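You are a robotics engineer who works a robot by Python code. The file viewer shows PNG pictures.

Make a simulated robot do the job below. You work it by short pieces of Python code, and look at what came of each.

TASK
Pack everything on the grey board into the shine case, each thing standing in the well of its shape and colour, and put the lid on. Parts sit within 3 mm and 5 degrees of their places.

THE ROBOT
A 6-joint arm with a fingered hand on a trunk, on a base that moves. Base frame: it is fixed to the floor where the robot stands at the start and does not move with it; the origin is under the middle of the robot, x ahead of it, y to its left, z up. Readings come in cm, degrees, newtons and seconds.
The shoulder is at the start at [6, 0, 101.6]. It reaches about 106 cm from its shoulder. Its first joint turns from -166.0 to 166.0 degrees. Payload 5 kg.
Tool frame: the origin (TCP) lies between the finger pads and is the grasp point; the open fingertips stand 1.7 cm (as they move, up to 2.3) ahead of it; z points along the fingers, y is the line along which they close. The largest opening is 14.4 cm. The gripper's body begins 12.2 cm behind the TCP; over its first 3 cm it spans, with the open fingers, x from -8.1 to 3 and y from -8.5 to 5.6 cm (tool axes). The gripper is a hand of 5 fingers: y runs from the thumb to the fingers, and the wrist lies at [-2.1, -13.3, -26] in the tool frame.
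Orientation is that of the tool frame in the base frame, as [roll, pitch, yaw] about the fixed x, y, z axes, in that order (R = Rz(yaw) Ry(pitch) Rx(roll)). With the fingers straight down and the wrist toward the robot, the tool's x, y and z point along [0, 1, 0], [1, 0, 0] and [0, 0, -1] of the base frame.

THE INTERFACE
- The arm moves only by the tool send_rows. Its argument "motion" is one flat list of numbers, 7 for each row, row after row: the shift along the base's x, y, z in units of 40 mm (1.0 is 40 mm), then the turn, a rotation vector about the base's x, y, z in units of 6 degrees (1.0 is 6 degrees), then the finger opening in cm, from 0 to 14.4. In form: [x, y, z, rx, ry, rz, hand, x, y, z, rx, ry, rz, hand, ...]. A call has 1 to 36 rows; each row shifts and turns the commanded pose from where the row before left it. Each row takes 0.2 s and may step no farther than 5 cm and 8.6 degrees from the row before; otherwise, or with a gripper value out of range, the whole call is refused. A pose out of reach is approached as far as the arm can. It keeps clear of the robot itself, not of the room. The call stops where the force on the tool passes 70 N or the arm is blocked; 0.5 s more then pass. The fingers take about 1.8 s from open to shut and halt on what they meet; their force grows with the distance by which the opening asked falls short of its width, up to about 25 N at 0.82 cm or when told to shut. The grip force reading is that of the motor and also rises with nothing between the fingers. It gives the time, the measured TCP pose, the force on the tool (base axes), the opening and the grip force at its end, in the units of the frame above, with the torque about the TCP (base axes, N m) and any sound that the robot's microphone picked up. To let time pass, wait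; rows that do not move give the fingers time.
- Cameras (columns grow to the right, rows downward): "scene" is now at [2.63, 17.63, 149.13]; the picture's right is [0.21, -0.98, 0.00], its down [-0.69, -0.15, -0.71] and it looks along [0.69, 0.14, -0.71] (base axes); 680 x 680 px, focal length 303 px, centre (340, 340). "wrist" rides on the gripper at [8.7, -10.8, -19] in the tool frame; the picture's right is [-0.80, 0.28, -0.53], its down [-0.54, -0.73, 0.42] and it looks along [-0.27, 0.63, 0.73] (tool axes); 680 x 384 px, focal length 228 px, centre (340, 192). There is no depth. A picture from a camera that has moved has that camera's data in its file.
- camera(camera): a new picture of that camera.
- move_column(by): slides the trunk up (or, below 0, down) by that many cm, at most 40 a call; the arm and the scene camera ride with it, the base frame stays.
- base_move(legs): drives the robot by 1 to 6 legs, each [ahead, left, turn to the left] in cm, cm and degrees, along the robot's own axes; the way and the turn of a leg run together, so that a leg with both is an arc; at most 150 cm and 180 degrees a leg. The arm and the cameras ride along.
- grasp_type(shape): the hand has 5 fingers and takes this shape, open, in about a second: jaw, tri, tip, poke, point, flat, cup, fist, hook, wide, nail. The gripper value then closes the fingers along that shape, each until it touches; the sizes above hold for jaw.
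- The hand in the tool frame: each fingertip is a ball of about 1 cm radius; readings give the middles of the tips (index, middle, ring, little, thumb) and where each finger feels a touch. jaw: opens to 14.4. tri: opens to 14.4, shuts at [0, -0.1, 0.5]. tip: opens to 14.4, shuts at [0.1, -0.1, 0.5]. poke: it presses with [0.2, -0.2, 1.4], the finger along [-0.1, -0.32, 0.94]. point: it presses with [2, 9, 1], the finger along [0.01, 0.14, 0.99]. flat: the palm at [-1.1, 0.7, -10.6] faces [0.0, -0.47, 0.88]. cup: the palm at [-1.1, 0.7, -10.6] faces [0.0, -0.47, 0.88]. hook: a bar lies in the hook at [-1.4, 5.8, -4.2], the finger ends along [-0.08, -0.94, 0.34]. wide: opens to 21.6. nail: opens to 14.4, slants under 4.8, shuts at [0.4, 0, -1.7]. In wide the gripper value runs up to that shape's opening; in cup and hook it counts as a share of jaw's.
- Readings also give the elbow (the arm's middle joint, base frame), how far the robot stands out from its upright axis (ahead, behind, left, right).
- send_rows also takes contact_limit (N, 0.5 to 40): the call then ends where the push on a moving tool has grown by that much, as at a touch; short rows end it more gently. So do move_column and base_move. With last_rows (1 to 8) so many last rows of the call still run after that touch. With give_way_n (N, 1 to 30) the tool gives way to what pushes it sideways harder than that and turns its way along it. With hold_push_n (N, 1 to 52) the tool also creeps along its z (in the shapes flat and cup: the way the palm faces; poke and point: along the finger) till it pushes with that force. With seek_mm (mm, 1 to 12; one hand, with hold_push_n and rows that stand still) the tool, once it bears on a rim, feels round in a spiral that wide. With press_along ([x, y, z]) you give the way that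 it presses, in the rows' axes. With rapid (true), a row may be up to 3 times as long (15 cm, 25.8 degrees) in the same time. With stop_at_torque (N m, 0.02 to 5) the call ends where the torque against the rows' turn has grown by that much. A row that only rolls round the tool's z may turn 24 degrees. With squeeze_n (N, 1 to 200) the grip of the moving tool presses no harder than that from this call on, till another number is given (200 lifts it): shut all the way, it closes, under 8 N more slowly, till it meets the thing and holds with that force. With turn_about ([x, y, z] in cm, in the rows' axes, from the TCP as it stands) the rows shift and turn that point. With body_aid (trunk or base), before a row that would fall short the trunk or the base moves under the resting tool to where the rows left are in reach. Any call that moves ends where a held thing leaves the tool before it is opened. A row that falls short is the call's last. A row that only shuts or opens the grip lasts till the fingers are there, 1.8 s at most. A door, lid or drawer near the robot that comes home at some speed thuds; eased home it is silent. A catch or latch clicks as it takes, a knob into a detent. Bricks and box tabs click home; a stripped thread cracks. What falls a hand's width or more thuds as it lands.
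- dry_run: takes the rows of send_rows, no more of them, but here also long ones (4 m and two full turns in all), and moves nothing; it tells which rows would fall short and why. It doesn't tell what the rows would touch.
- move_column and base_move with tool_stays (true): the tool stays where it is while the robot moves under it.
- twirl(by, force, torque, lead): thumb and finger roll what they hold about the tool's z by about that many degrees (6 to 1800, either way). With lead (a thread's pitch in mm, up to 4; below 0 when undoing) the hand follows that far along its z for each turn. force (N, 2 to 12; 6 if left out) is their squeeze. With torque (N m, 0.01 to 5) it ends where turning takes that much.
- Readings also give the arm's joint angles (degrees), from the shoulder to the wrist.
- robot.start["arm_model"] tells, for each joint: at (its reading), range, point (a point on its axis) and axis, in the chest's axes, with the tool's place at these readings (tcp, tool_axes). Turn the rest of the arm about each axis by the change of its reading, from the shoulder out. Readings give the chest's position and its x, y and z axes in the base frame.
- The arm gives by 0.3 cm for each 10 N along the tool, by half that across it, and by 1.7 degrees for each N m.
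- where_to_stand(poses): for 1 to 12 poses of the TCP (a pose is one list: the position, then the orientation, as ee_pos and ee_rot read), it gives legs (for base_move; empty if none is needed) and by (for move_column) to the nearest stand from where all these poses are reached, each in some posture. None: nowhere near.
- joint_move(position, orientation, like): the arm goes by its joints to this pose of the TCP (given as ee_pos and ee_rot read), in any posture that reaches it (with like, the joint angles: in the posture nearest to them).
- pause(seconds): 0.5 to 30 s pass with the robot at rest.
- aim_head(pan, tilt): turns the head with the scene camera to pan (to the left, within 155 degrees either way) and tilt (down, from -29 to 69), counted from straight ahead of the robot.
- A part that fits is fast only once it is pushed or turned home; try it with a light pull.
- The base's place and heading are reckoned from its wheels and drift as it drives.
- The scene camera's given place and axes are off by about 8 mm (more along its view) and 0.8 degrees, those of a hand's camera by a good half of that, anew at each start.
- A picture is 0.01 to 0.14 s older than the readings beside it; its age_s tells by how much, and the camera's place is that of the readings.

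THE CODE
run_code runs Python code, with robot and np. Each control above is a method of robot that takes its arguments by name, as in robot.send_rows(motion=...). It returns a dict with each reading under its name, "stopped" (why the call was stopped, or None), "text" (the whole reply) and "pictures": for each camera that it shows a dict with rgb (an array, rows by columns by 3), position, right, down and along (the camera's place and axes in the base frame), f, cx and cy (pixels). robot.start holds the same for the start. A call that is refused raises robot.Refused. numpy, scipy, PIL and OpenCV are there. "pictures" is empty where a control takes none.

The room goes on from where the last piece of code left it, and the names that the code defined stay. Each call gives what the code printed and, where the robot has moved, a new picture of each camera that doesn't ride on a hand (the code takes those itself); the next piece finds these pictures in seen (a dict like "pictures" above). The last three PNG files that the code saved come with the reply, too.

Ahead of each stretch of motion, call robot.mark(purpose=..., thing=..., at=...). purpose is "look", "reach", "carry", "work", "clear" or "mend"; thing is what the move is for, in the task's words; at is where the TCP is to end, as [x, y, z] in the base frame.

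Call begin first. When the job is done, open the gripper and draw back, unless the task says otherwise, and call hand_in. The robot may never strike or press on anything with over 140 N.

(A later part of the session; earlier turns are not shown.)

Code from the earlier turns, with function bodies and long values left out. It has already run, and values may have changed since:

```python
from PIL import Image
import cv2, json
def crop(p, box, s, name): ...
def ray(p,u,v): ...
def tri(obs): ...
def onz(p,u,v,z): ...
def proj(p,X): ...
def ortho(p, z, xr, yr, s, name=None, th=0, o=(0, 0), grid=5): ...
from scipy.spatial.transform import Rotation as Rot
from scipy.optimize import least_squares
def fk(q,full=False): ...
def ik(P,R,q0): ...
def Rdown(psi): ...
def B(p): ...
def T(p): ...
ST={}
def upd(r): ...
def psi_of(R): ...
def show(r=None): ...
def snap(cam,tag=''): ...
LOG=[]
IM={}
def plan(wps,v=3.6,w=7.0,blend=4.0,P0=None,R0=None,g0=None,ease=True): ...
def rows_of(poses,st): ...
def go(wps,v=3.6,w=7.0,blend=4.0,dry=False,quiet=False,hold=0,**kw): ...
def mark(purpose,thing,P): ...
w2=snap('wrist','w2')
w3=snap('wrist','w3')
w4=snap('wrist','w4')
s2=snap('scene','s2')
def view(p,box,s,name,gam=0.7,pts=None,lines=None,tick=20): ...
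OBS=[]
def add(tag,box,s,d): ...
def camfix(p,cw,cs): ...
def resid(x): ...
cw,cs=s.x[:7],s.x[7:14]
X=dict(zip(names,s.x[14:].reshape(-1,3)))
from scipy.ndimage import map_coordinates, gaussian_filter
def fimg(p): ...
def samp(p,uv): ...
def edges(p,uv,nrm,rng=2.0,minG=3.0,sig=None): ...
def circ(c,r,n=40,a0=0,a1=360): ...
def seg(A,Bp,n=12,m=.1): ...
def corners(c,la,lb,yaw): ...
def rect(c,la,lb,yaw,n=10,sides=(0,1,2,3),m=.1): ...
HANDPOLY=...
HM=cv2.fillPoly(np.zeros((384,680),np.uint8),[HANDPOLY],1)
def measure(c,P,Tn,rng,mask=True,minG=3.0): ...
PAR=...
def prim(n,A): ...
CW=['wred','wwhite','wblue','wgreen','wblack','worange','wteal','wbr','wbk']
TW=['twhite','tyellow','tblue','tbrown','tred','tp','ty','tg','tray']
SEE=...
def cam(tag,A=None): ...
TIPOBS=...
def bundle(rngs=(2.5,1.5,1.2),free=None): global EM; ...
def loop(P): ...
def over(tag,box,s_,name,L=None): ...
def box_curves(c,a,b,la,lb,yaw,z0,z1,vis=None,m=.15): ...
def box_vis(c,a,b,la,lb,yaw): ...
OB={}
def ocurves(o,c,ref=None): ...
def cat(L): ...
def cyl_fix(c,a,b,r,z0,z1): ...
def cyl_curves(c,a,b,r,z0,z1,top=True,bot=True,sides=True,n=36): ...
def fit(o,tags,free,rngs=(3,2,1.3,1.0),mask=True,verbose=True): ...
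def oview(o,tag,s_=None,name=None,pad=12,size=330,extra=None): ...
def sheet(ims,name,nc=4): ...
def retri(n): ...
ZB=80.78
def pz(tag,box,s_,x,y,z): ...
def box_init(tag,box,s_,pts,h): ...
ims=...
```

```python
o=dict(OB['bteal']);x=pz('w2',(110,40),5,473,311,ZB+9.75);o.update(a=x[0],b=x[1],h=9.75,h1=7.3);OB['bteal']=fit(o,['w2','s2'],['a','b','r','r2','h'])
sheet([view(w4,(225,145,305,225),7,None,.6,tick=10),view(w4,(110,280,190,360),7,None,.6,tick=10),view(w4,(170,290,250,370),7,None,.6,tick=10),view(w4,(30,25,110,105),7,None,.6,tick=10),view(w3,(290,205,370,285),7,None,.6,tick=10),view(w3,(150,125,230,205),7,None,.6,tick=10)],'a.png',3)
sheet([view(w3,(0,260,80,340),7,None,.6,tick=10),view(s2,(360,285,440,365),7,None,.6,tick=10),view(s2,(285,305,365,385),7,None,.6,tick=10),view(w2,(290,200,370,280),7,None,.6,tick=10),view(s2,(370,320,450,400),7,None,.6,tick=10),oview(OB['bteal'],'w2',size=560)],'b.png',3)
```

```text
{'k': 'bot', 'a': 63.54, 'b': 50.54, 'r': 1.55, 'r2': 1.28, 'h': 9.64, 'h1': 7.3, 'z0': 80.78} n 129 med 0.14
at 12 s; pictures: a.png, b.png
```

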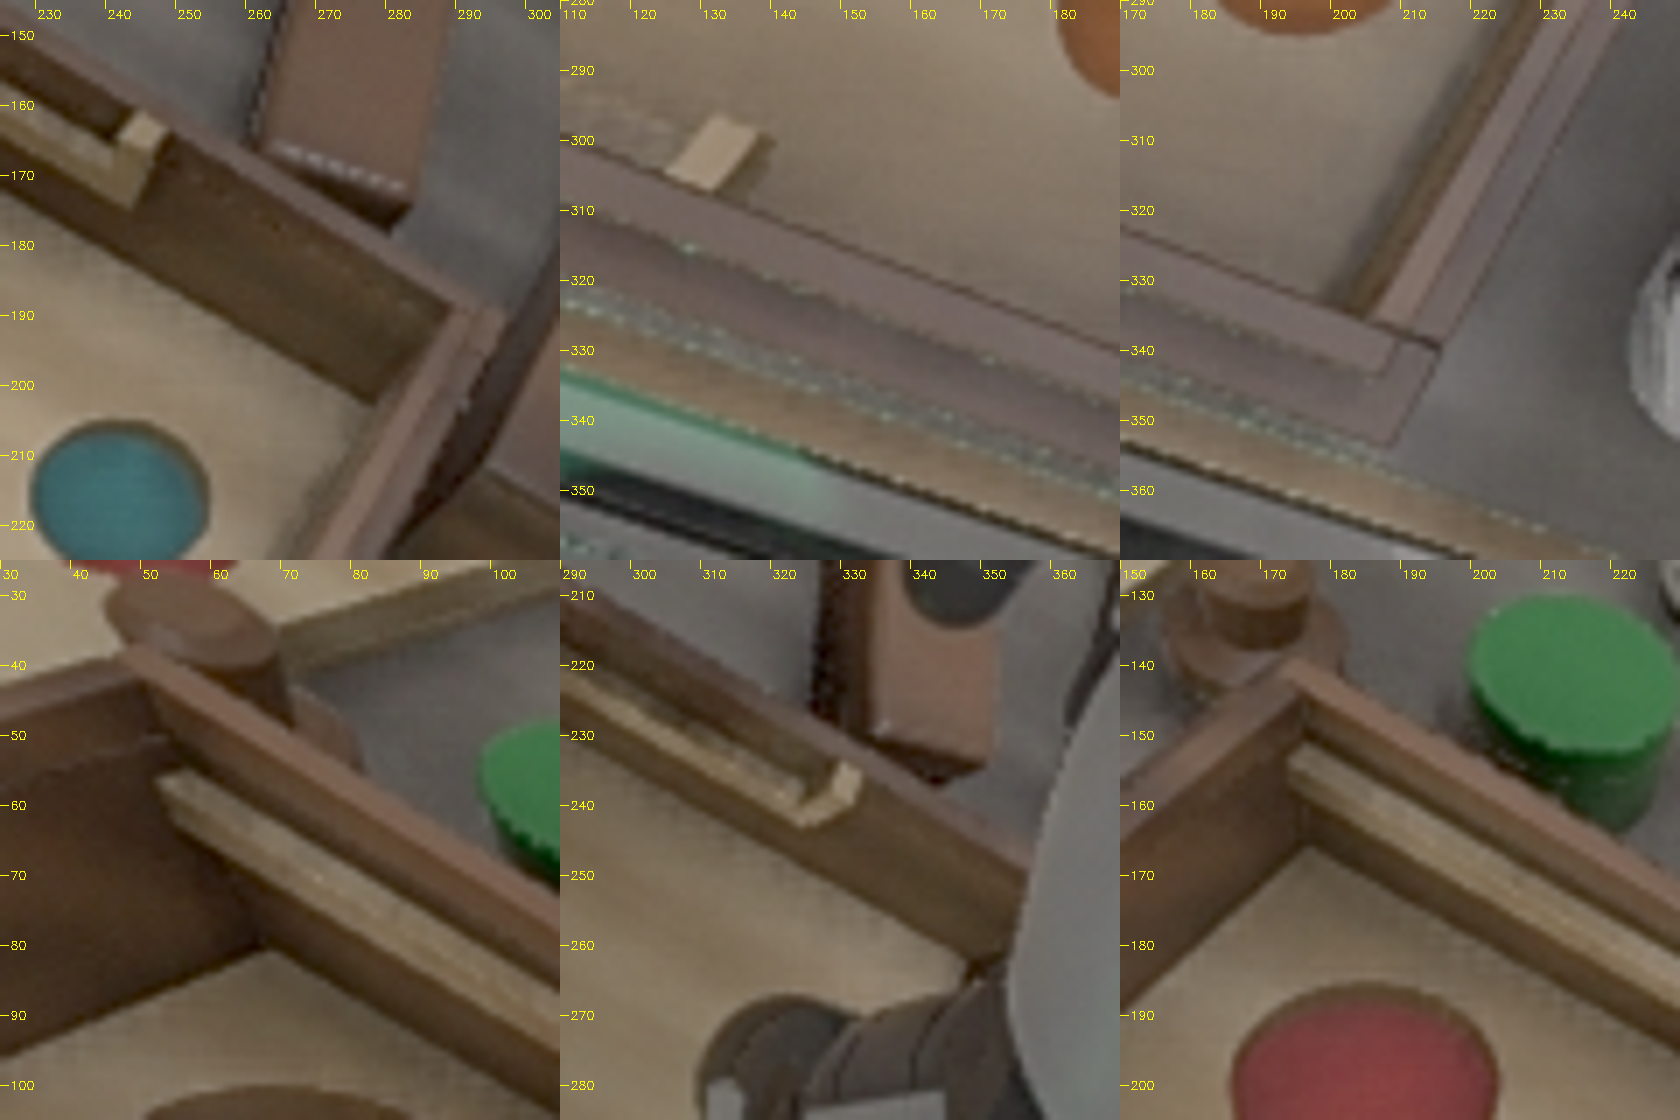

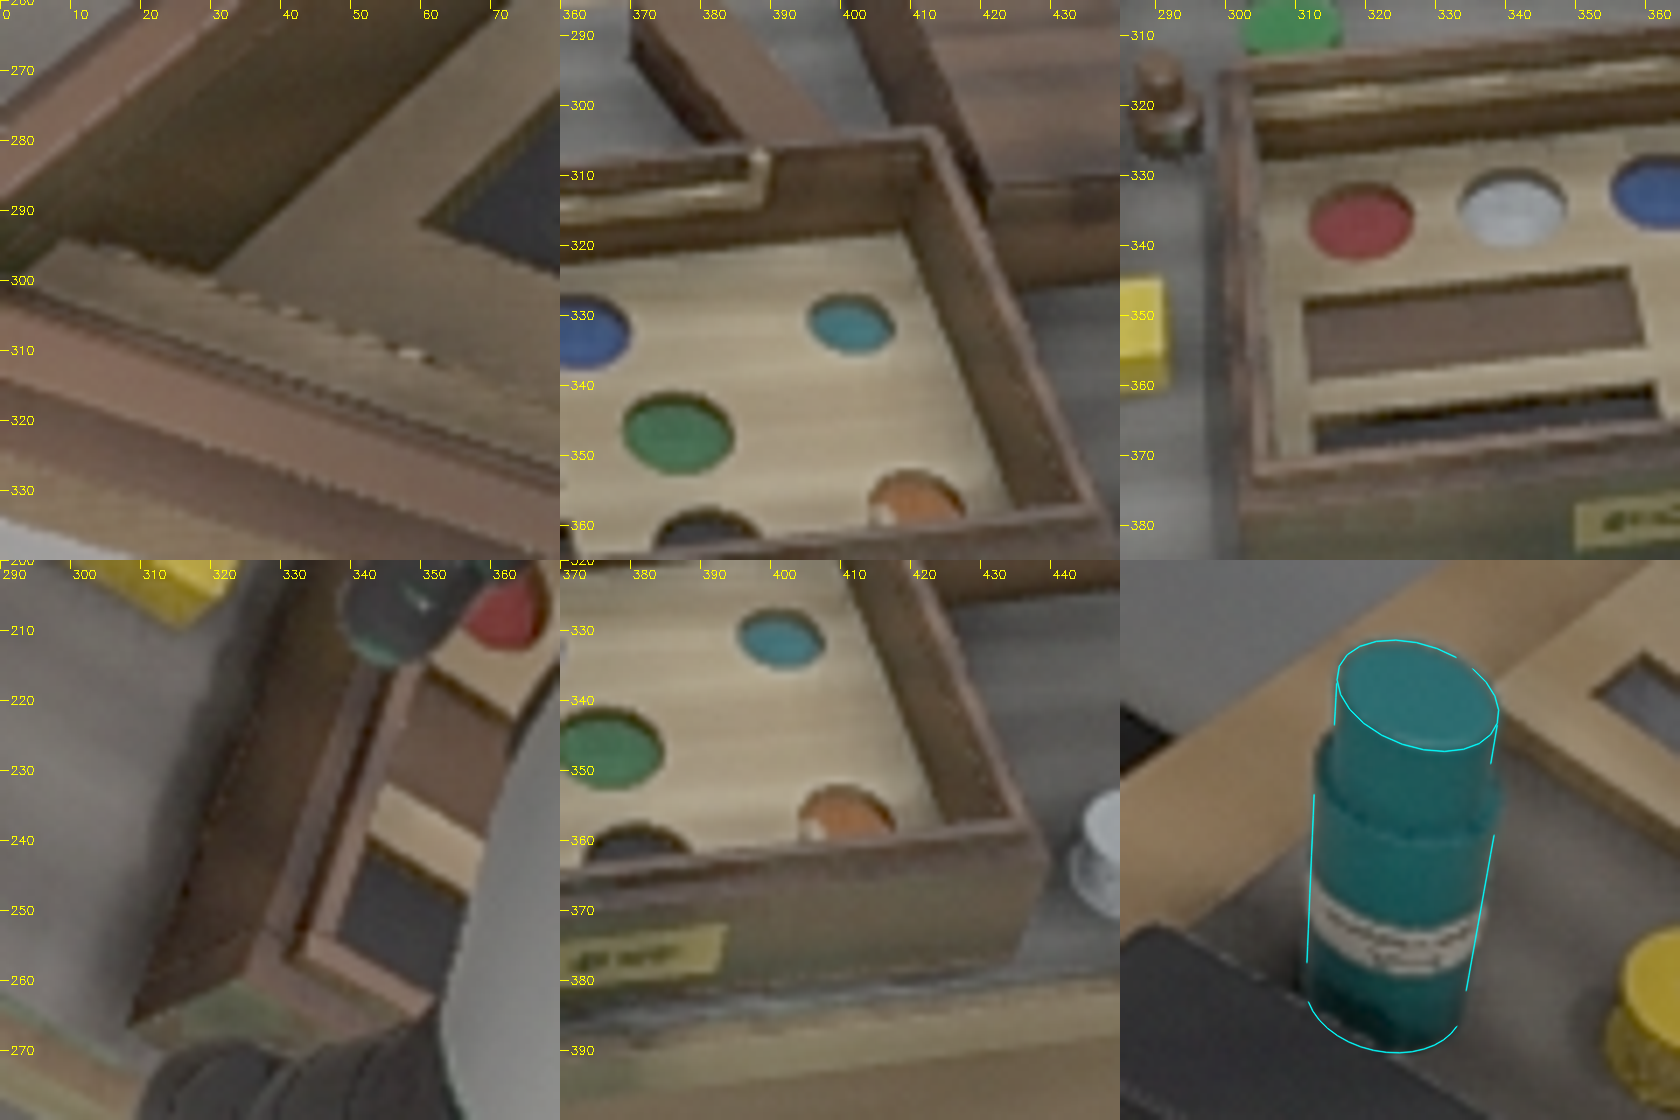

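```python
CO=[('w4','lo',-1,-1,208.3,343.1),('w4','li',-1,-1,206.9,335.7),('w4','so',-1,-1,209.3,353.7),('w4','so',1,-1,297.4,189.6),('w4','lo',1,-1,292.4,188.4),('w4','li',1,-1,289.3,189.3),('w4','in',1,-1,278.6,202.9),('w4','in',1,1,68.3,80.7),('w4','li',1,1,51.1,42.1),('w4','lo',1,1,48.3,37.1),
('w3','in',1,1,176.9,165.4),('w3','li',1,1,175.4,143.6),('w3','lo',1,1,174.6,138.9),('w4','le',1,1,52.6,56.7),('w3','le',1,1,173.7,153.9),('w3','le',-1,1,8.6,294.3),
('w4','sr',1,0,247.6,165.9),('w3','sr',1,0,330.9,240.1),('w4','sl',1,0,241.9,163),('w3','sl',1,0,328.3,238.1),('w4','sb',1,0,244.1,174.6),('w3','sb',1,0,325.4,243.3),('w4','sl',-1,0,132.6,296.1),('w4','sr',-1,0,138.6,298.6),
('w2','lo',-1,1,332.1,256.9),('w2','so',-1,1,324.7,259.3),('w2','bo',-1,1,308.3,266.7),('s2','in',1,-1,409,318),('s2','bo',-1,-1,435,376.7)]
ck=['ca','cb','La','Lb','t1','t2','zl','zs','lw','zle','bsl','bsr','zst','zlb','z0']
def cpt(m,k,sa,sb):
    A=m['La']/2;Bb=m['Lb']/2
    p={'in':(sa*A,sb*Bb,PAR['zi'][0]),'li':(sa*A,sb*Bb,m['zl']),'lo':(sa*(A+m['t1']),sb*(Bb+m['t1']),m['zl']),'so':(sa*(A+m['t2']),sb*(Bb+m['t2']),m['zs']),'bo':(sa*(A+m['t2']),sb*(Bb+m['t2']),m['z0']),
       'le':(sa*(A-m['lw']),sb*Bb,m['zle']),'sl':(sa*(A-m['lw']),m['bsl'],m['zst']),'sr':(sa*(A-m['lw']),m['bsr'],m['zst']),'sb':(sa*(A-m['lw']),m['bsr'],m['zlb'])}[k]
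    return Rot.from_euler('z',PAR['cyaw'][0],degrees=True).apply(p)+[m['ca'],m['cb'],0]
def fitcase():
    def f(x):
        m=dict(zip(ck,x));return np.concatenate([proj(cam(t),cpt(m,k,sa,sb))-[u,v] for t,k,sa,sb,u,v in CO])
    s=least_squares(f,[65.6,11.5,18,29,.5,1,87.5,86.7,.6,86.5,-7.7,-8.1,87.4,86,80.8],loss='soft_l1',f_scale=.5)
    print(np.round(s.fun.reshape(-1,2),1).tolist());return dict(zip(ck,map(float,s.x)))
CM=fitcase();print({k:round(v,2) for k,v in CM.items()})
for n in CW: print(n,Rot.from_euler('z',-PAR['cyaw'][0],degrees=True).apply([PAR[n][0]-CM['ca'],PAR[n][1]-CM['cb'],0]).round(2))
# depth of wells from the floor's far edge
for n,t in (('wred','w4'),('wwhite','w4'),('wblue','w4'),('twhite','w3'),('tblue','w3')):
    c=cam(t);a,b,r_=PAR[n];d=c['position'][:2]-[a,b];ph=np.degrees(np.arctan2(d[1],d[0]))+180;z=PAR['zi' if n[0]=='w' else 'zt'][0];dd=.7
    for it in range(4):
        P,Tn=circ([a,b,z-dd],r_,12,ph-45,ph+45);ok,q,nr,G=measure(c,P,Tn,1.5)
        dd=least_squares(lambda x:((proj(c,circ([a,b,z-x[0]],r_,12,ph-45,ph+45)[0])-q)*nr).sum(1)[ok],[dd]).x[0]
    print(n,'depth %.2f'%dd)
```

```text
[[-0.5, 0.4], [-0.9, -0.6], [-0.1, -0.0], [0.6, 0.7], [2.2, 0.1], [0.8, -0.1], [-0.0, 0.6], [-0.1, -0.6], [-0.4, 0.1], [2.1, 0.4], [-0.4, 0.1], [0.6, 0.1], [0.3, -0.1], [-1.0, 0.0], [-0.6, -0.3], [1.5, -2.0], [-0.5, 0.8], [1.1, -0.9], [0.7, 0.9], [0.1, -1.1], [-0.3, -0.1], [-0.2, -0.3], [-1.9, 1.6], [0.1, 2.2], [0.9, -1.3], [-0.0, -0.2], [-0.1, -0.3], [0.0, 0.3], [-0.2, 0.0]]
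{'ca': 65.63, 'cb': 11.47, 'La': 17.98, 'Lb': 29.16, 't1': 0.49, 't2': 1.14, 'zl': 87.45, 'zs': 86.58, 'lw': 0.52, 'zle': 85.9, 'bsl': -7.74, 'bsr': -8.38, 'zst': 87.45, 'zlb': 85.38, 'z0': 81.1}
wred [ 5.45 10.79  0.  ]
wwhite [5.45 4.98 0.  ]
wblue [ 5.45 -0.82  0.  ]
wgreen [-0.05 -3.52  0.  ]
wblack [-5.65 -3.52  0.  ]
worange [ -4.55 -11.22   0.  ]
wteal [  4.45 -11.22   0.  ]
wbr [-0.05  7.19  0.  ]
wbk [-5.55  7.19  0.  ]
wred depth 0.96
wwhite depth 0.94
wblue depth 0.90
twhite depth 0.73
tblue depth 0.72
at 12 s; pictures: none, as the robot has not moved
```

```python
for n,o in dict(tBL=[('s2',175+908/4,255+44/4),('w4',337,130)],tFL=[('s2',175+975/4,255+226/4),('w4',294,212)],tFR=[('s2',175+1429/4,255+183/4),('w4',451.5,303.2)],bFR=[('s2',175+1407/4,255+247/4),('w4',424,306)]).items():
    print(n,tri([(cam(t),u,v) for t,u,v in o]))
o=dict(k='box',a=83.3,b=-21.5,la=20.3,lb=31.5,yaw=.6,h=6.5,z0=ZB)
OB['lid']=fit(o,['w4','s2','s1','w3'],['a','b','la','lb','yaw','h'],rngs=(6,4,3,2,1.3))
sheet([oview(OB['lid'],t,size=700) for t in ['w4','s1']],'a.png',2)
# tool-plane view of the fingers from the wrist camera
def toolview(tag,x0,name=None,s_=35,yr=(-11,11),zr=(-14,5),gam=.55):
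    c=cam(tag);p=IM[tag];ys=yr[0]+(np.arange(int((yr[1]-yr[0])*s_))+.5)/s_;zs=zr[0]+(np.arange(int((zr[1]-zr[0])*s_))+.5)/s_
    Z,Y=np.meshgrid(zs,ys,indexing='ij');P=p['P']+np.stack([np.full_like(Y,x0),Y,Z],-1)@p['R'].T
    uv=proj(c,P).astype(np.float32);a=((np.asarray(p['rgb'])/255.)**gam*255).astype(np.uint8)
    im=cv2.remap(a,uv[...,0]-.5,uv[...,1]-.5,cv2.INTER_CUBIC);ov=im.copy()
    for y in range(yr[0],yr[1]+1): cv2.line(ov,(int((y-yr[0])*s_),0),(int((y-yr[0])*s_),im.shape[0]),(255,255,0),1);cv2.putText(im,str(y),(int((y-yr[0])*s_)+2,12),0,.4,(255,255,0),1)
    for z in range(zr[0],zr[1]+1): cv2.line(ov,(0,int((z-zr[0])*s_)),(im.shape[1],int((z-zr[0])*s_)),(255,255,0),1);cv2.putText(im,str(z),(2,int((z-zr[0])*s_)-2),0,.4,(255,255,0),1)
    im=cv2.addWeighted(im,.8,ov,.2,0)
    for t in np.array(p['r']['fingertips'])[[0,4]]: cv2.circle(im,(int((t[1]-yr[0])*s_),int((t[2]-zr[0])*s_)),int(s_),(255,0,255),1)
    if name: Image.fromarray(im).save(name)
    return im
toolview('w4',0.3,'b.png');view(w4,(290,100,480,330),5,'c.png',.5);
```

```text
tBL (array([92.38, -4.92, 87.17]), array([0.28, 0.28]))
tFL (array([73.01, -4.9 , 86.16]), array([0.37, 0.37]))
tFR (array([ 72.65, -35.82,  87.18]), array([0.05, 0.05]))
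bFR (array([ 73.38, -37.78,  79.93]), array([0.3, 0.3]))
{'k': 'box', 'a': 82.71, 'b': -21.47, 'la': 20.23, 'lb': 31.11, 'yaw': 0.69, 'h': 6.17, 'z0': 80.78} n 152 med 0.16
at 12 s; pictures: a.png, b.png, c.png
```

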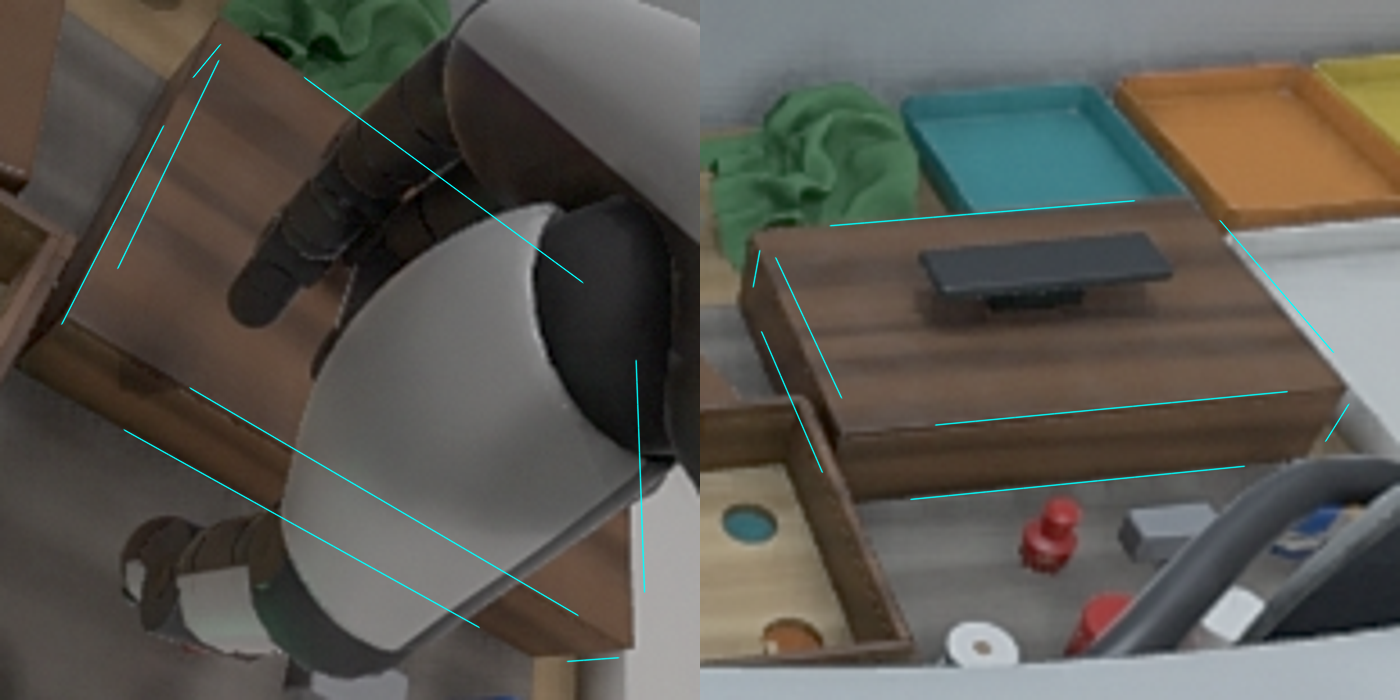

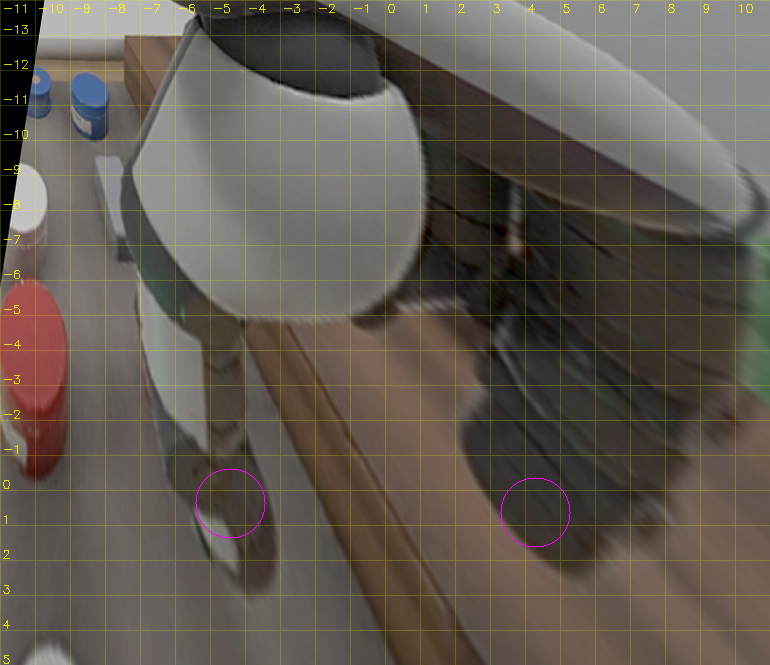

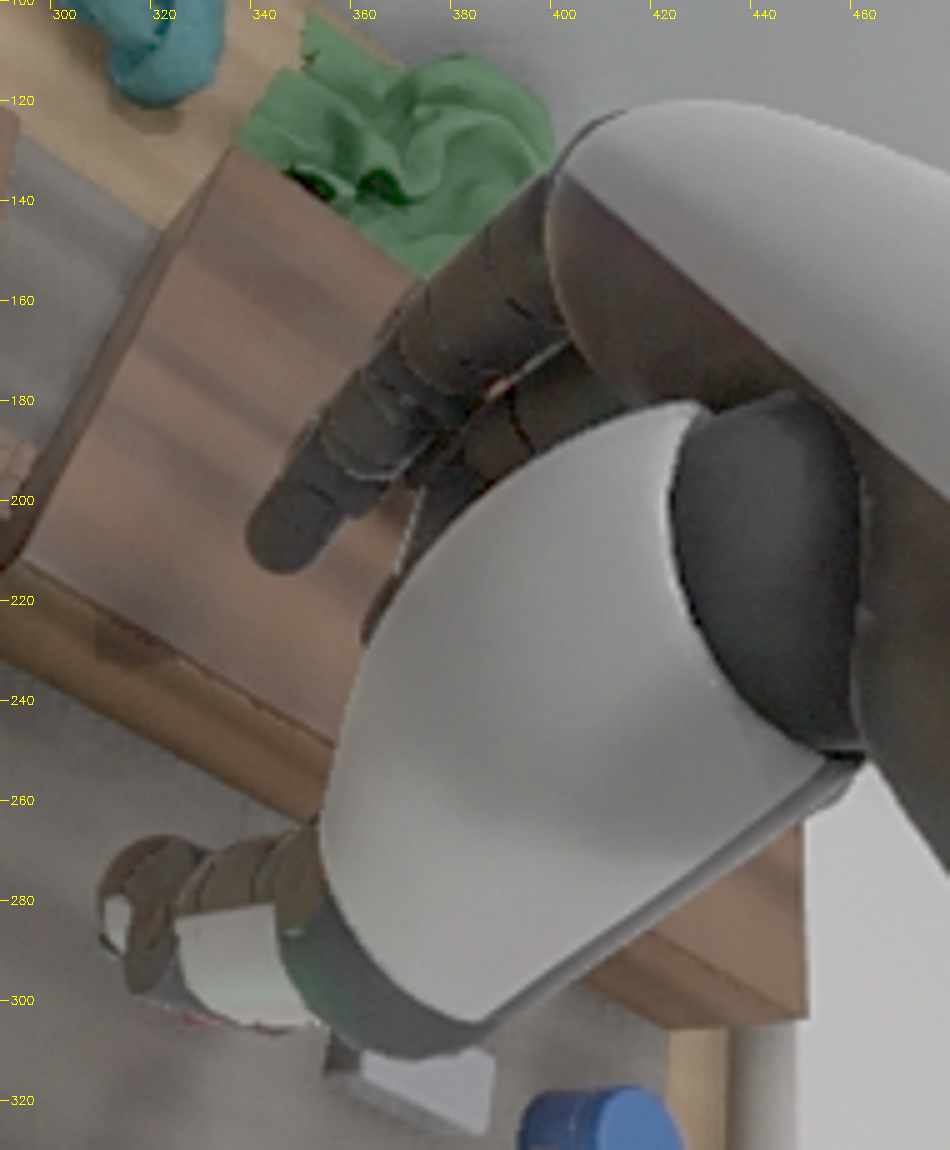

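```python
o=OB['brbrush'];o.update(la=3.6,lb=11.75)
mark('reach','brown brush',[o['a'],o['b'],83.6])
r=upd(robot.grasp_type(shape='tri'));show()
ST['g']=6.5
wp=[([80,0.5,95],-55,5.8),([o['a'],o['b'],90],o['yaw'],5.6)]
print(go(wp,dry=True))
r=go(wp)
w5=snap('wrist','w5');s5=snap('scene','s5');view(w5,(0,0,680,384),2,'a.png');view(s5,(300,190,440,330),7,'b.png');
```

```text
t 12.7 P [67.86 -9.05 94.99] psi -0.0 z [ 0.002  0.002 -1.   ] F [0.4 0.5 0.1] Tq [-0.04  0.   -0.01] open 13.61 gf 0.0 stop None
   q [29.2, -7.6, 0.0, 115.8, 13.6, 48.3, -56.7] tips [[1.21, 8.22, 0.42], [-1.16, 7.75, 0.64], [-3.53, -1.06, -7.82], [-5.17, -1.2, -8.77], [-0.05, -8.2, 0.32]] {}
every row is in reach
fingertips at the last pose, as now bent (base frame): [[85.3, 20.4, 89.5], [83.1, 19.4, 89.5], [76.3, 25.5, 97.8], [74.7, 24.7, 98.7], [75.2, 33.4, 89.7]]
t 16.2 P [84.1   2.19 90.09] psi -73.1 z [-0.002 -0.004 -1.   ] F [-0.3  0.4 -0.4] Tq [ 0.01  0.01 -0.04] open 5.7 gf 0.0 stop None
   q [-6.2, 24.2, 0.0, 84.1, -63.1, 82.0, 69.5] tips [[1.17, 3.81, 0.52], [-1.2, 3.8, 0.58], [-3.53, -1.06, -7.82], [-5.17, -1.22, -8.72], [-0.02, -3.94, 0.36]] {}
at 16 s; pictures: scene, a.png, b.png
```

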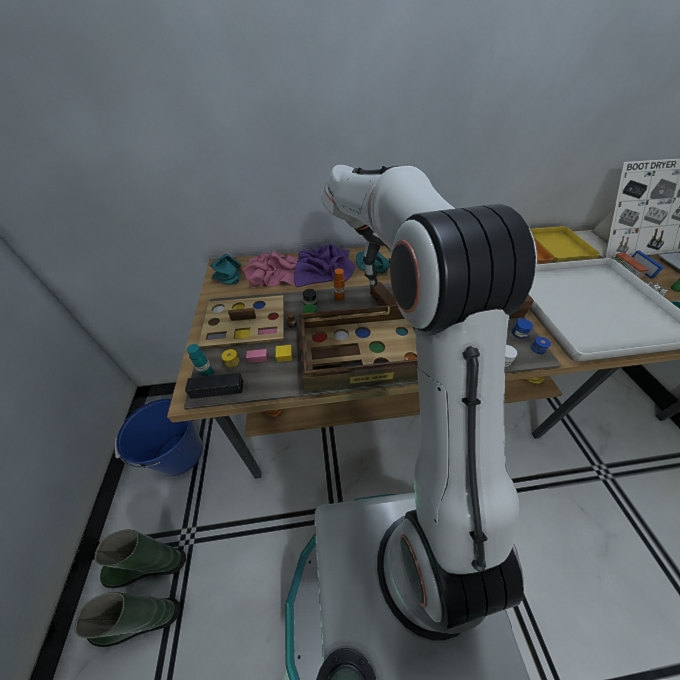

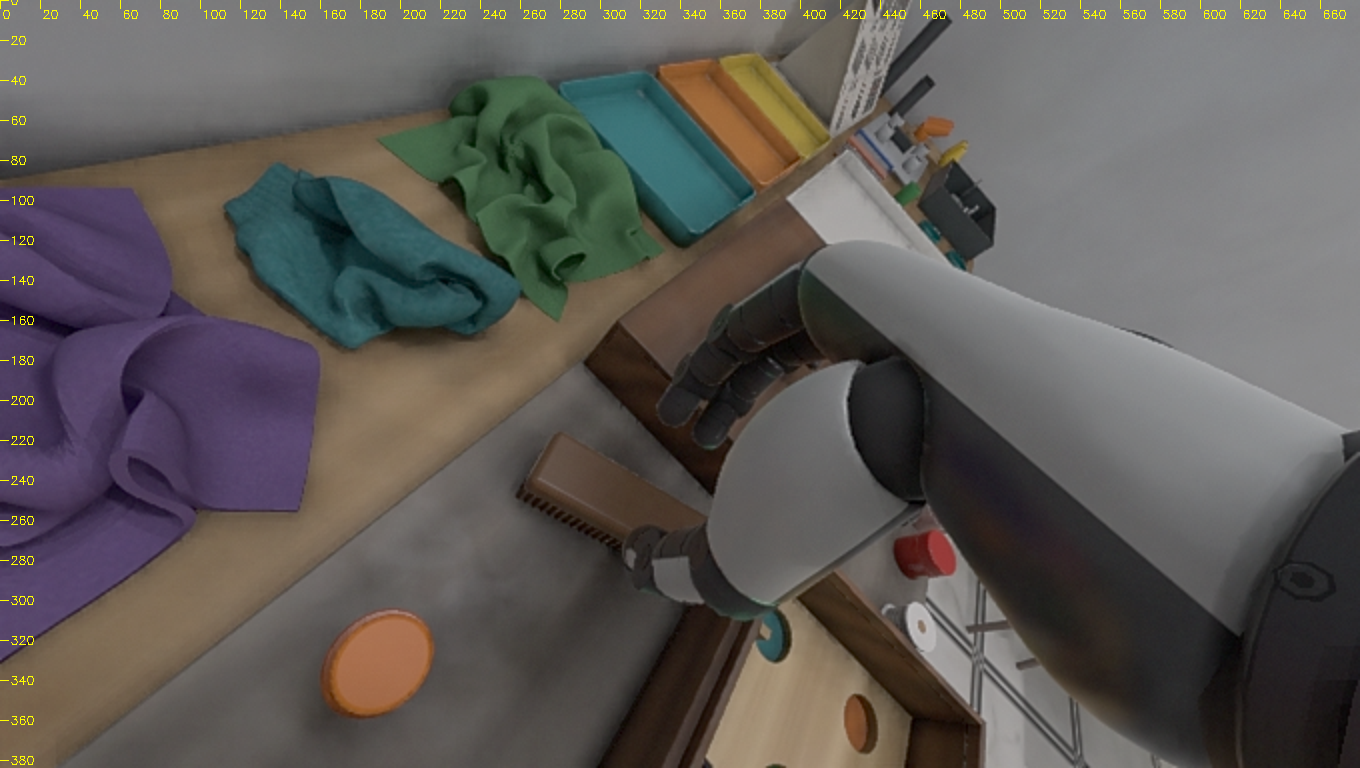

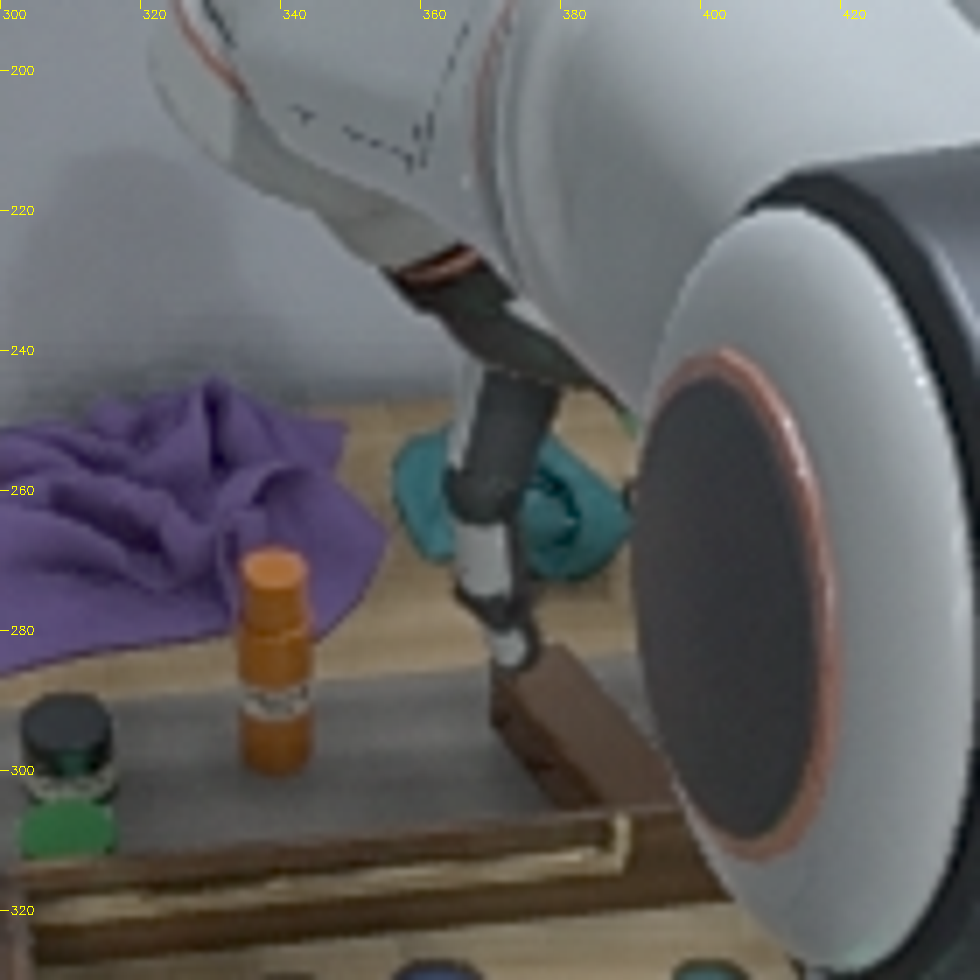

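```python
def okeys(o): return {'jar':['a','b','r','h'],'spool':['a','b','r','h'],'bot':['a','b','r','r2','h'],'box':['a','b','la','lb','yaw','h'],'top':['a','b','r','h']}[o['k']]
_oc=ocurves
def ocurves(o,c,ref=None):
    if o['k']=='top': return [circ([o['a'],o['b'],o['z0']+o['h']],o['r'],36)]
    return _oc(o,c,ref)
BO={}   # objects that take part in the bundle
def prim2(n,A,c):
    if n in BO:
        o=dict(BO[n]);o.update(zip(okeys(o),A['o_'+n]));o['z0']=A['zb'][0] if o.get('onboard',True) else o['z0'];return cat(ocurves(o,c,BO[n]))
    return prim(n,A)
PAR['zb']=np.array([ZB])
def addobj(n,o): BO[n]=dict(o);PAR['o_'+n]=np.array([o[k] for k in okeys(o)],float)
def addview(t,L): SEE[t]=L;PAR.setdefault('d_'+t,np.zeros(6))
def bundle(rngs=(2.5,1.5,1.2),free=None,tags=None):
  global EM
  for rng in rngs:
    EM=[]
    for t,L in SEE.items():
        if tags and t not in tags: continue
        c=cam(t)
        for n in L:
            P,Tn=prim2(n,PAR,c);ok,q,nr,G=measure(c,P,Tn,rng if c['cam']=='wrist' else min(rng,1.5),MASK.get(t,True))
            if ok.sum()>3: EM.append((t,n,ok,q[ok],nr[ok]))
    keys=free or list(PAR);sz=[len(PAR[k]) for k in keys];off=dict(zip(keys,np.r_[0,np.cumsum(sz)]));x0=np.concatenate([PAR[k] for k in keys])
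    def un(x):
        A=dict(PAR);A.update(zip(keys,np.split(x,np.cumsum(sz)[:-1])));return A
    def f(x):
        A=un(x);C={t:cam(t,A) for t in {e[0] for e in EM}|{o[0] for o in TIPOBS}};cache={}
        r=[]
        for t,n,ok,q,nr in EM:
            if n in BO: P=prim2(n,A,C[t])[0]
            else:
                if n not in cache: cache[n]=prim(n,A)[0]
                P=cache[n]
            r.append(((proj(C[t],P[ok])-q)*nr).sum(1)/((.35 if C[t]['cam']=='wrist' else .5)*(1.6 if n in BO else 1)))
        for t,i,u,v,sg in TIPOBS:
            p=IM[t];r.append((proj(C[t],p['P']+p['R']@np.array(p['r']['fingertips'][i]))-[u,v])/sg)
        r+=[A['cw']/np.array([.3,.3,.3,.4,.4,.4,.002]),A['cs']/np.array([.6,.6,.8,.6,.6,.6,.002])]
        r+=[A[k]/np.array([.03,.03,.03,.06,.06,.06]) for k in A if k.startswith('d_')]
        r.append((x-x0)/2)
        return np.concatenate(r)
    s=least_squares(f,x0,loss='soft_l1',max_nfev=12)
    PAR.update(un(s.x));ne=sum(e[2].sum() for e in EM);print('rng',rng,'n',ne,'med %.3f'%(np.median(np.abs(s.fun[:ne]))*.35))
  return s
MASK={}
def over(tag,box,s_,name,L=None):
    c=cam(tag);return view(c,box,s_,name,lines=[proj(c,l) for n in (L or SEE[tag]) for l in splitc(prim2(n,PAR,c)[0])])
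def splitc(P):
    d=np.linalg.norm(np.diff(P,axis=0),axis=1);br=np.where(d>1.5*np.maximum(np.minimum(np.r_[d[1:],9],np.r_[9,d[:-1]]),1e-3))[0]+1
    return np.split(P,br)
for n in ('borange','brbrush','jred','swhite','jblack'): addobj(n,OB[n])
o=OB['borange'];addobj('otop',dict(k='top',a=o['a'],b=o['b'],r=1.3,h=o['h'],z0=ZB))
over('w5',(140,190,520,384),4,'a.png',['otop','brbrush','jred','swhite','wteal','worange']);
```

```text
at 16 s; pictures: a.png
```

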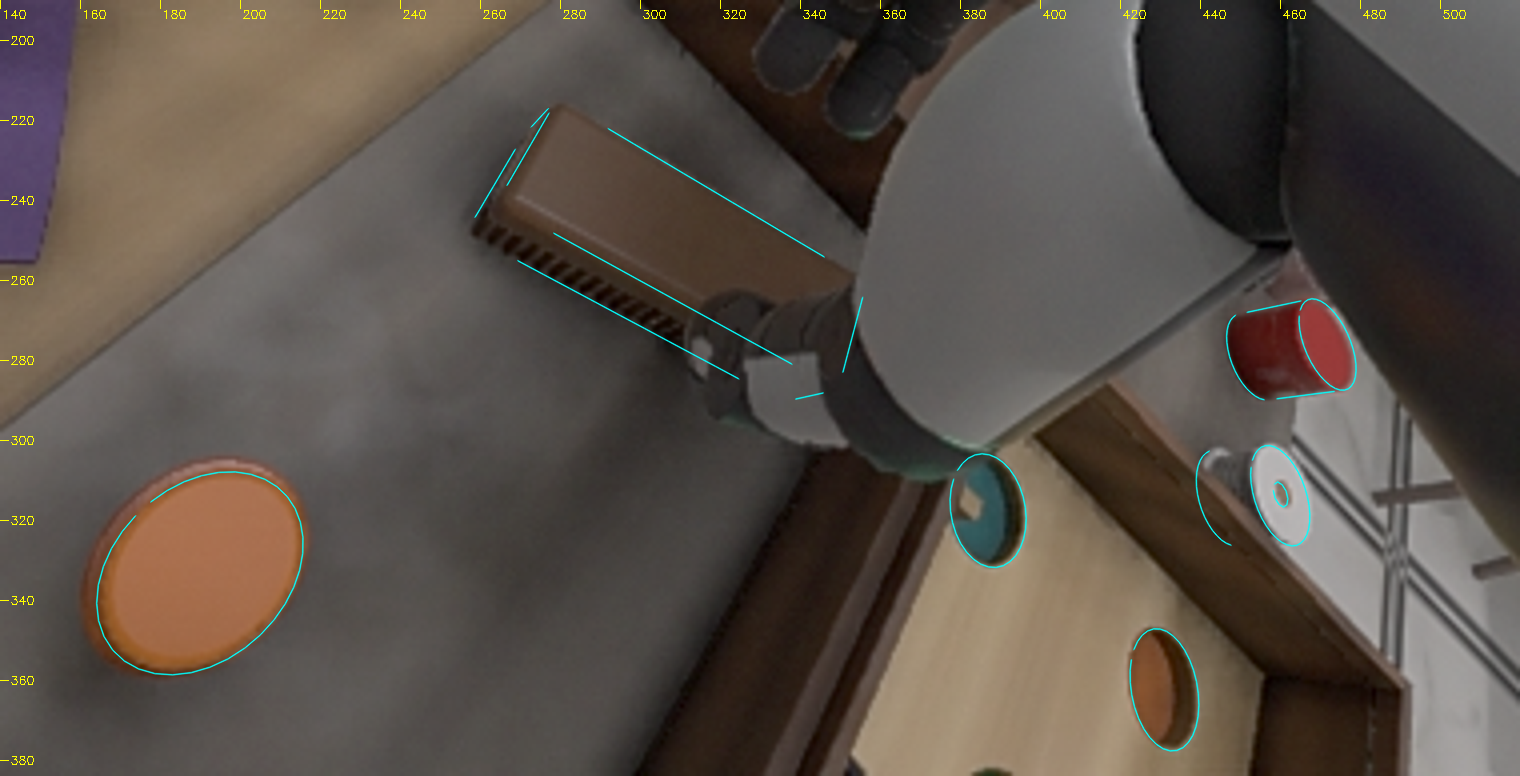

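```python
import time;t0=time.time()
for n in('borange','brbrush'): BO.pop(n);PAR.pop('o_'+n)
def handmask(extra=(),base=None):
    M=cv2.fillPoly(np.zeros((384,680),np.uint8),[np.array([(680,215),(580,160),(440,115),(400,120),(396,150),(405,180),(365,210),(350,250),(352,300),(390,312),(462,258),(495,312),(560,375),(600,384),(680,384)],np.int32)],1)
    return M
def fmask(tag):
    p=IM[tag];c=cam(tag);M=handmask();tips=np.array(p['r']['fingertips']);uv=proj(c,p['P']+tips@p['R'].T)
    I=lambda q:tuple(int(round(x)) for x in q)
    for i in(0,1):
        if tips[i][2]>-3:
            cv2.line(M,I(uv[i]),I((uv[i]+[402,152])/2+[-6,-8]),1,24);cv2.line(M,I((uv[i]+[402,152])/2+[-6,-8]),(402,152),1,34);cv2.line(M,I(uv[i]),(402,165),1,24)
    cv2.line(M,I(uv[4]),(372,278),1,36);cv2.line(M,I(uv[4]+[8,6]),(372,285),1,42)
    return M
MASK['w5']=fmask('w5')
addview('w5',['otop','jred','swhite','wteal','worange'])
SEE['w4']=CW+['otop','jred','swhite','jblack'];SEE['w3']=[n for n in CW if n!='wteal']+TW+['otop','jblack'];SEE['s2']+=['jred','swhite']
bundle((2,1.3));print(time.time()-t0)
for k,v_ in PAR.items(): print(k,v_.round(2))
ZB=float(PAR['zb'][0])
```

```text
rng 2 n 2142 med 0.078
rng 1.3 n 2133 med 0.077
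19.711358308792114
cw [ 0.19  0.48 -0.02  0.37 -0.73  0.34  0.  ]
cs [-0.13  0.45  0.23  0.03 -0.57  0.07 -0.  ]
zi [82.41]
zt [81.97]
cyaw [0.58]
tyaw [0.64]
wred [71.   22.27  2.09]
wwhite [71.05 16.46  2.1 ]
wblue [71.12 10.66  2.08]
wgreen [65.64  7.91  2.09]
wblack [60.03  7.86  2.08]
worange [61.21  0.17  1.69]
wteal [70.22  0.26  1.68]
twhite [86.17 50.82  1.89]
tbrown [80.67 51.16  1.57]
tblue [86.31 39.04  1.87]
tred [80.83 34.77  1.57]
tyellow [86.23 45.03  1.89]
wbr [65.53 18.61  4.   12.2 ]
wbk [60.02 18.56  4.   12.19]
tp [75.32 36.11  2.58  5.19]
ty [75.24 42.92  3.81  4.22]
tg [75.17 49.71  2.57  5.18]
tray [80.77 42.96 17.86 22.03]
d_w2 [-0.01  0.   -0.02 -0.02  0.07  0.03]
d_w3 [ 0.04 -0.01 -0.03  0.01 -0.02 -0.02]
d_w4 [-0.02  0.    0.02  0.09 -0.02 -0.02]
d_s2 [-0.  0. -0.  0. -0.  0.]
zb [80.94]
o_jred [ 58.67 -16.76   1.97   3.61]
o_swhite [58.61 -9.26  1.8   2.67]
o_jblack [86.75 24.    1.96  3.6 ]
o_otop [87.85 15.04  1.3   9.61]
d_w5 [-0.    0.    0.03 -0.03  0.02  0.02]
at 16 s; pictures: none, as the robot has not moved
```

```python
ZB=80.8;CM=fitcase();print({k:round(v,2) for k,v in CM.items()})
_oc2=ocurves
def oframe(o):
    R=Rot.from_euler('z',o.get('yaw',0),degrees=True).as_matrix()
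    Rt=Rot.from_rotvec(np.radians([o.get('ta',0),o.get('tb',0),0])).as_matrix()
    return np.array([o['a'],o['b'],o['z0']]),Rt@R
def rbox_curves(o,c,ref):
    rho=o.get('rho',.25);ins=o.get('ins',0)
    def pts(o):
        O,R=oframe(o);A=o['la']/2-rho;Bb=o['lb']/2-rho;sg=np.array([[1,1],[1,-1],[-1,-1],[-1,1]])
        Ct=np.c_[sg*[A,Bb],np.full(4,o['h']-rho)];Cb=np.c_[sg*[A-ins,Bb-ins],np.full(4,rho)];Cv=np.c_[sg*[A,Bb],np.full(4,o.get('hb',rho))]
        return O+Ct@R.T,O+Cb@R.T,O+Cv@R.T,O+R@[0,0,o['h']/2],R
    Ct,Cb,Cv,M,R=pts(ref);nn=np.array([[1,0,0],[0,-1,0],[-1,0,0],[0,1,0]])@R.T
    vis=[(c['position']-Ct[i])@nn[i]>0 for i in range(4)]
    Ct,Cb,Cv,M,R=pts(o);L=[]
    for i in range(4):
        j=(i+1)%4;n=max(8,int(1.8*(ref['lb'] if i%2==0 else ref['la'])))
        L.append(seg(Cb[i],Cb[j],n,.06) if vis[i] else seg(Ct[i],Ct[j],n,.06))
        if vis[i]!=vis[j]: L.append(seg(Cv[j],Ct[j],4,.15))
    out=[]
    for P,Tn in L:
        n=np.cross(Tn,P-c['position']);n/=np.linalg.norm(n,axis=1)[:,None];n*=np.sign(((P-M)*n).sum(1))[:,None];out.append((P+rho*n,Tn))
    return out
def ocurves(o,c,ref=None):
    if o['k']=='rbox': return rbox_curves(o,c,ref or o)
    return _oc2(o,c,ref)
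def fit(o,tags,free,rngs=(3,2,1.3,1.0),verbose=True,prior=None,keep=None):
    o=dict(o);C=[cam(t) for t in tags];xi=np.array([o[k] for k in free],float)
    sg=np.array([(prior or {}).get(k,8 if k in('yaw','ta','tb') else 1.) for k in free])
    for rng in rngs:
        E=[]
        for c in C:
            P,Tn=cat(ocurves(o,c));ok,q,nr,G=measure(c,P,Tn,rng if c['cam']=='wrist' else min(rng,1.6),MASK.get(c['tag'],True))
            if keep is not None: ok&=keep(c,P)
            E.append((c,ok,q[ok],nr[ok],np.clip(G[ok]/15,.3,1)))
        x0=np.array([o[k] for k in free],float)
        def f(x):
            o2=dict(o);o2.update(zip(free,x))
            return np.concatenate([((proj(c,cat(ocurves(o2,c,o))[0][ok])-q)*nr).sum(1)*G/.3 for c,ok,q,nr,G in E]+[(x-xi)/sg])
        s=least_squares(f,x0,loss='cauchy');o.update(zip(free,map(float,s.x)))
    if verbose:
        sd=np.sqrt(np.diag(np.linalg.inv(s.jac.T@s.jac)))
        print({k:(round(float(v),2) if not isinstance(v,str) else v) for k,v in o.items()},'n',len(s.fun),'med %.2f'%(np.median(np.abs(s.fun))*.3),'sd',sd.round(2))
    return o
def unocc(c,P):
    # not hidden behind the case's walls (for things outside the case)
    ok=np.ones(len(P),bool)
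    for t in np.linspace(0.01,.4,40):
        Q=P+t*(c['position']-P);ok&=~((abs(Q[:,0]-CM['ca'])<10.3)&(abs(Q[:,1]-CM['cb'])<15.9)&(Q[:,2]<87.6))
    return ok
o=dict(OB['brbrush']);o.update(k='rbox',la=3.8,lb=12.,h=3.4,rho=.3,ins=.1,hb=1.5,z0=ZB)
OB['brbrush']=fit(o,['w3','w4','w5','s2'],['a','b','yaw','la','lb','h','ins'],keep=unocc)
o=dict(OB['bkbrush']);o.update(k='rbox',la=3.8,lb=12.,h=3.4,rho=.3,ins=.1,hb=1.5,z0=ZB)
OB['bkbrush']=fit(o,['w2','s2'],['a','b','yaw','la','lb','h','ins'])
sheet([oview(OB['brbrush'],t,size=500) for t in ['w3','w4','w5','s2']]+[oview(OB['bkbrush'],t,size=500) for t in ['w2','s2']],'a.png',3)
```

```text
[[-0.5, 0.4], [-0.8, -0.5], [-0.1, -0.0], [0.5, 0.7], [2.1, 0.1], [0.8, -0.2], [-0.1, 0.7], [-0.2, -0.5], [-0.3, 0.1], [2.2, 0.4], [-0.5, 0.0], [0.7, 0.0], [0.4, -0.1], [-1.0, 0.0], [-0.6, -0.3], [1.2, -1.9], [-0.5, 0.7], [1.1, -1.0], [0.7, 0.9], [0.1, -1.1], [-0.3, -0.1], [-0.2, -0.4], [-1.8, 1.6], [0.1, 2.2], [0.9, -1.3], [0.0, -0.2], [-0.0, -0.3], [0.1, 0.4], [-0.1, 0.1]]
{'ca': 65.64, 'cb': 11.43, 'La': 18.0, 'Lb': 29.16, 't1': 0.49, 't2': 1.13, 'zl': 87.44, 'zs': 86.57, 'lw': 0.53, 'zle': 85.9, 'bsl': -7.74, 'bsr': -8.38, 'zst': 87.46, 'zlb': 85.38, 'z0': 81.12}
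{'k': 'rbox', 'a': 83.8, 'b': 2.09, 'lb': 11.79, 'la': 3.64, 'yaw': -72.86, 'h': 3.59, 'z0': 80.8, 'rho': 0.3, 'ins': -0.0, 'hb': 1.5} n 178 med 0.13 sd [0.03 0.02 0.19 0.04 0.05 0.03 0.03]
{'k': 'rbox', 'a': 58.55, 'b': 47.29, 'lb': 11.79, 'la': 3.59, 'yaw': 0.39, 'h': 3.48, 'z0': 80.8, 'rho': 0.3, 'ins': -0.08, 'hb': 1.5} n 136 med 0.13 sd [0.05 0.04 0.16 0.04 0.04 0.11 0.05]
at 16 s; pictures: a.png
```

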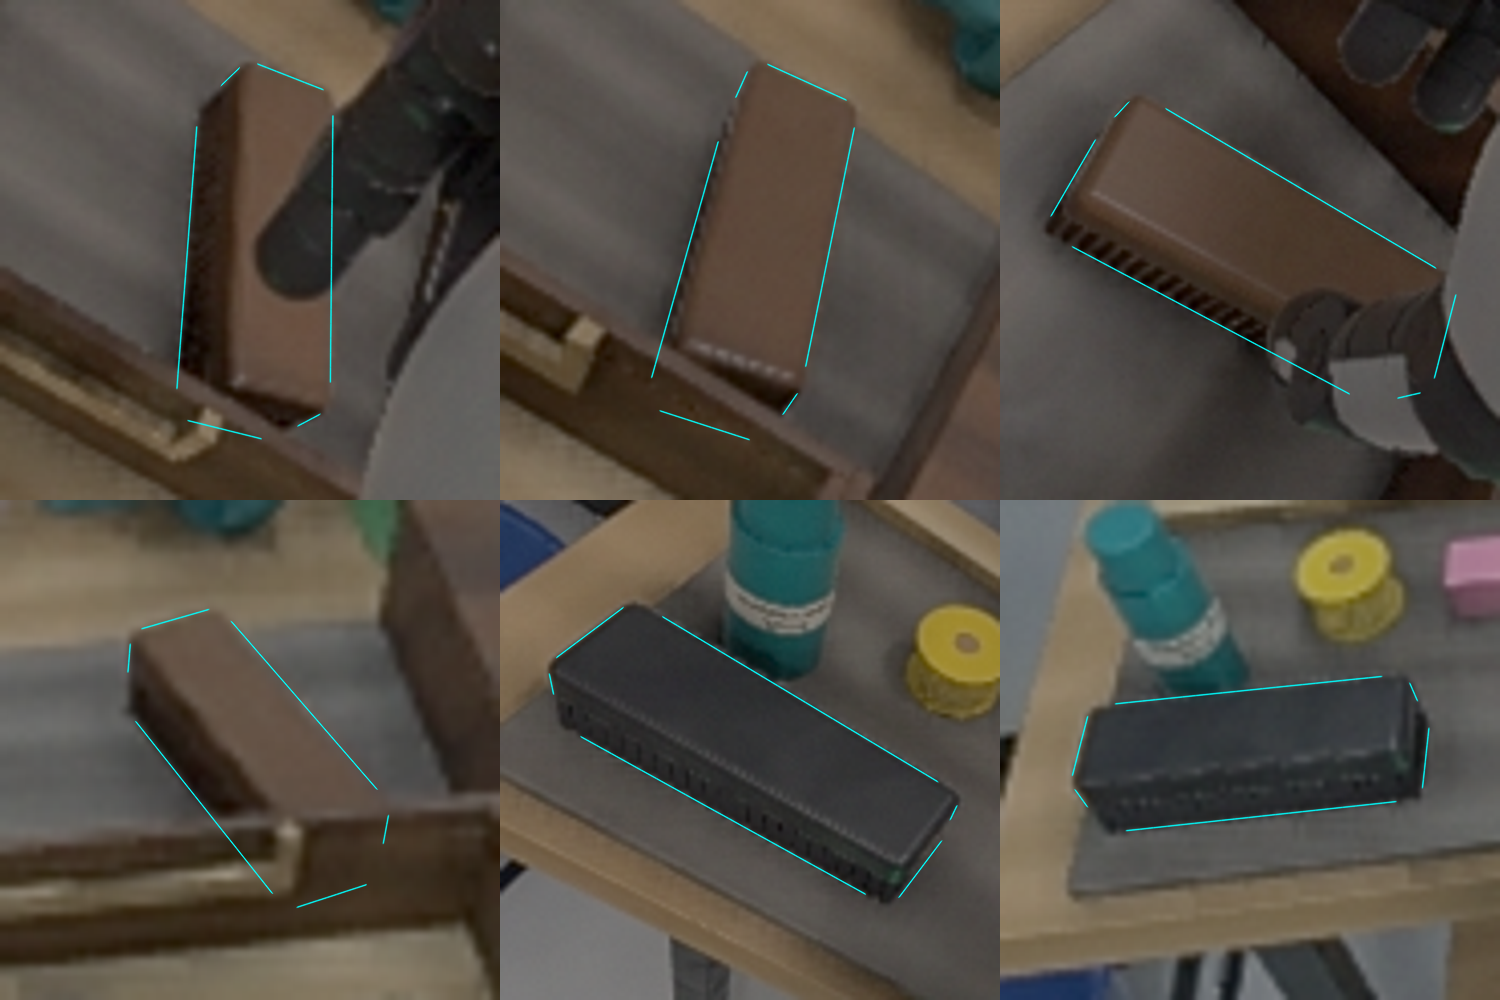

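```python
o=OB['brbrush']
r=go([([o['a'],o['b'],83.9],o['yaw'],5.2)],v=2.0)
def grip(g=0,sq=10,n=1,quiet=False,**kw):
    r=upd(robot.send_rows(motion=[0,0,0,0,0,0,g]*n,squeeze_n=sq,**kw));ST['g']=g
    if not quiet: show()
    return r
w6=snap('wrist','w6');MASK['w6']=fmask('w6')
sheet([oview(o,'w6',size=700)],'a.png',1)
```

```text
t 17.7 P [83.71  2.18 83.89] psi -73.1 z [-0.003 -0.003 -1.   ] F [-1.   2.6  2.4] Tq [-0.24 -0.02  0.03] open 5.17 gf 0.0 stop None
   q [-6.2, 26.6, 0.0, 89.5, -62.6, 74.7, 77.6] tips [[1.18, 3.56, 0.58], [-1.19, 3.6, 0.63], [-3.53, -1.06, -7.82], [-5.03, -1.19, -8.77], [0.0, -3.67, 0.33]] {'touch': [None, [-1.47, 7.64, -3.27], None, None, None]}
at 18 s; pictures: scene, a.png
```

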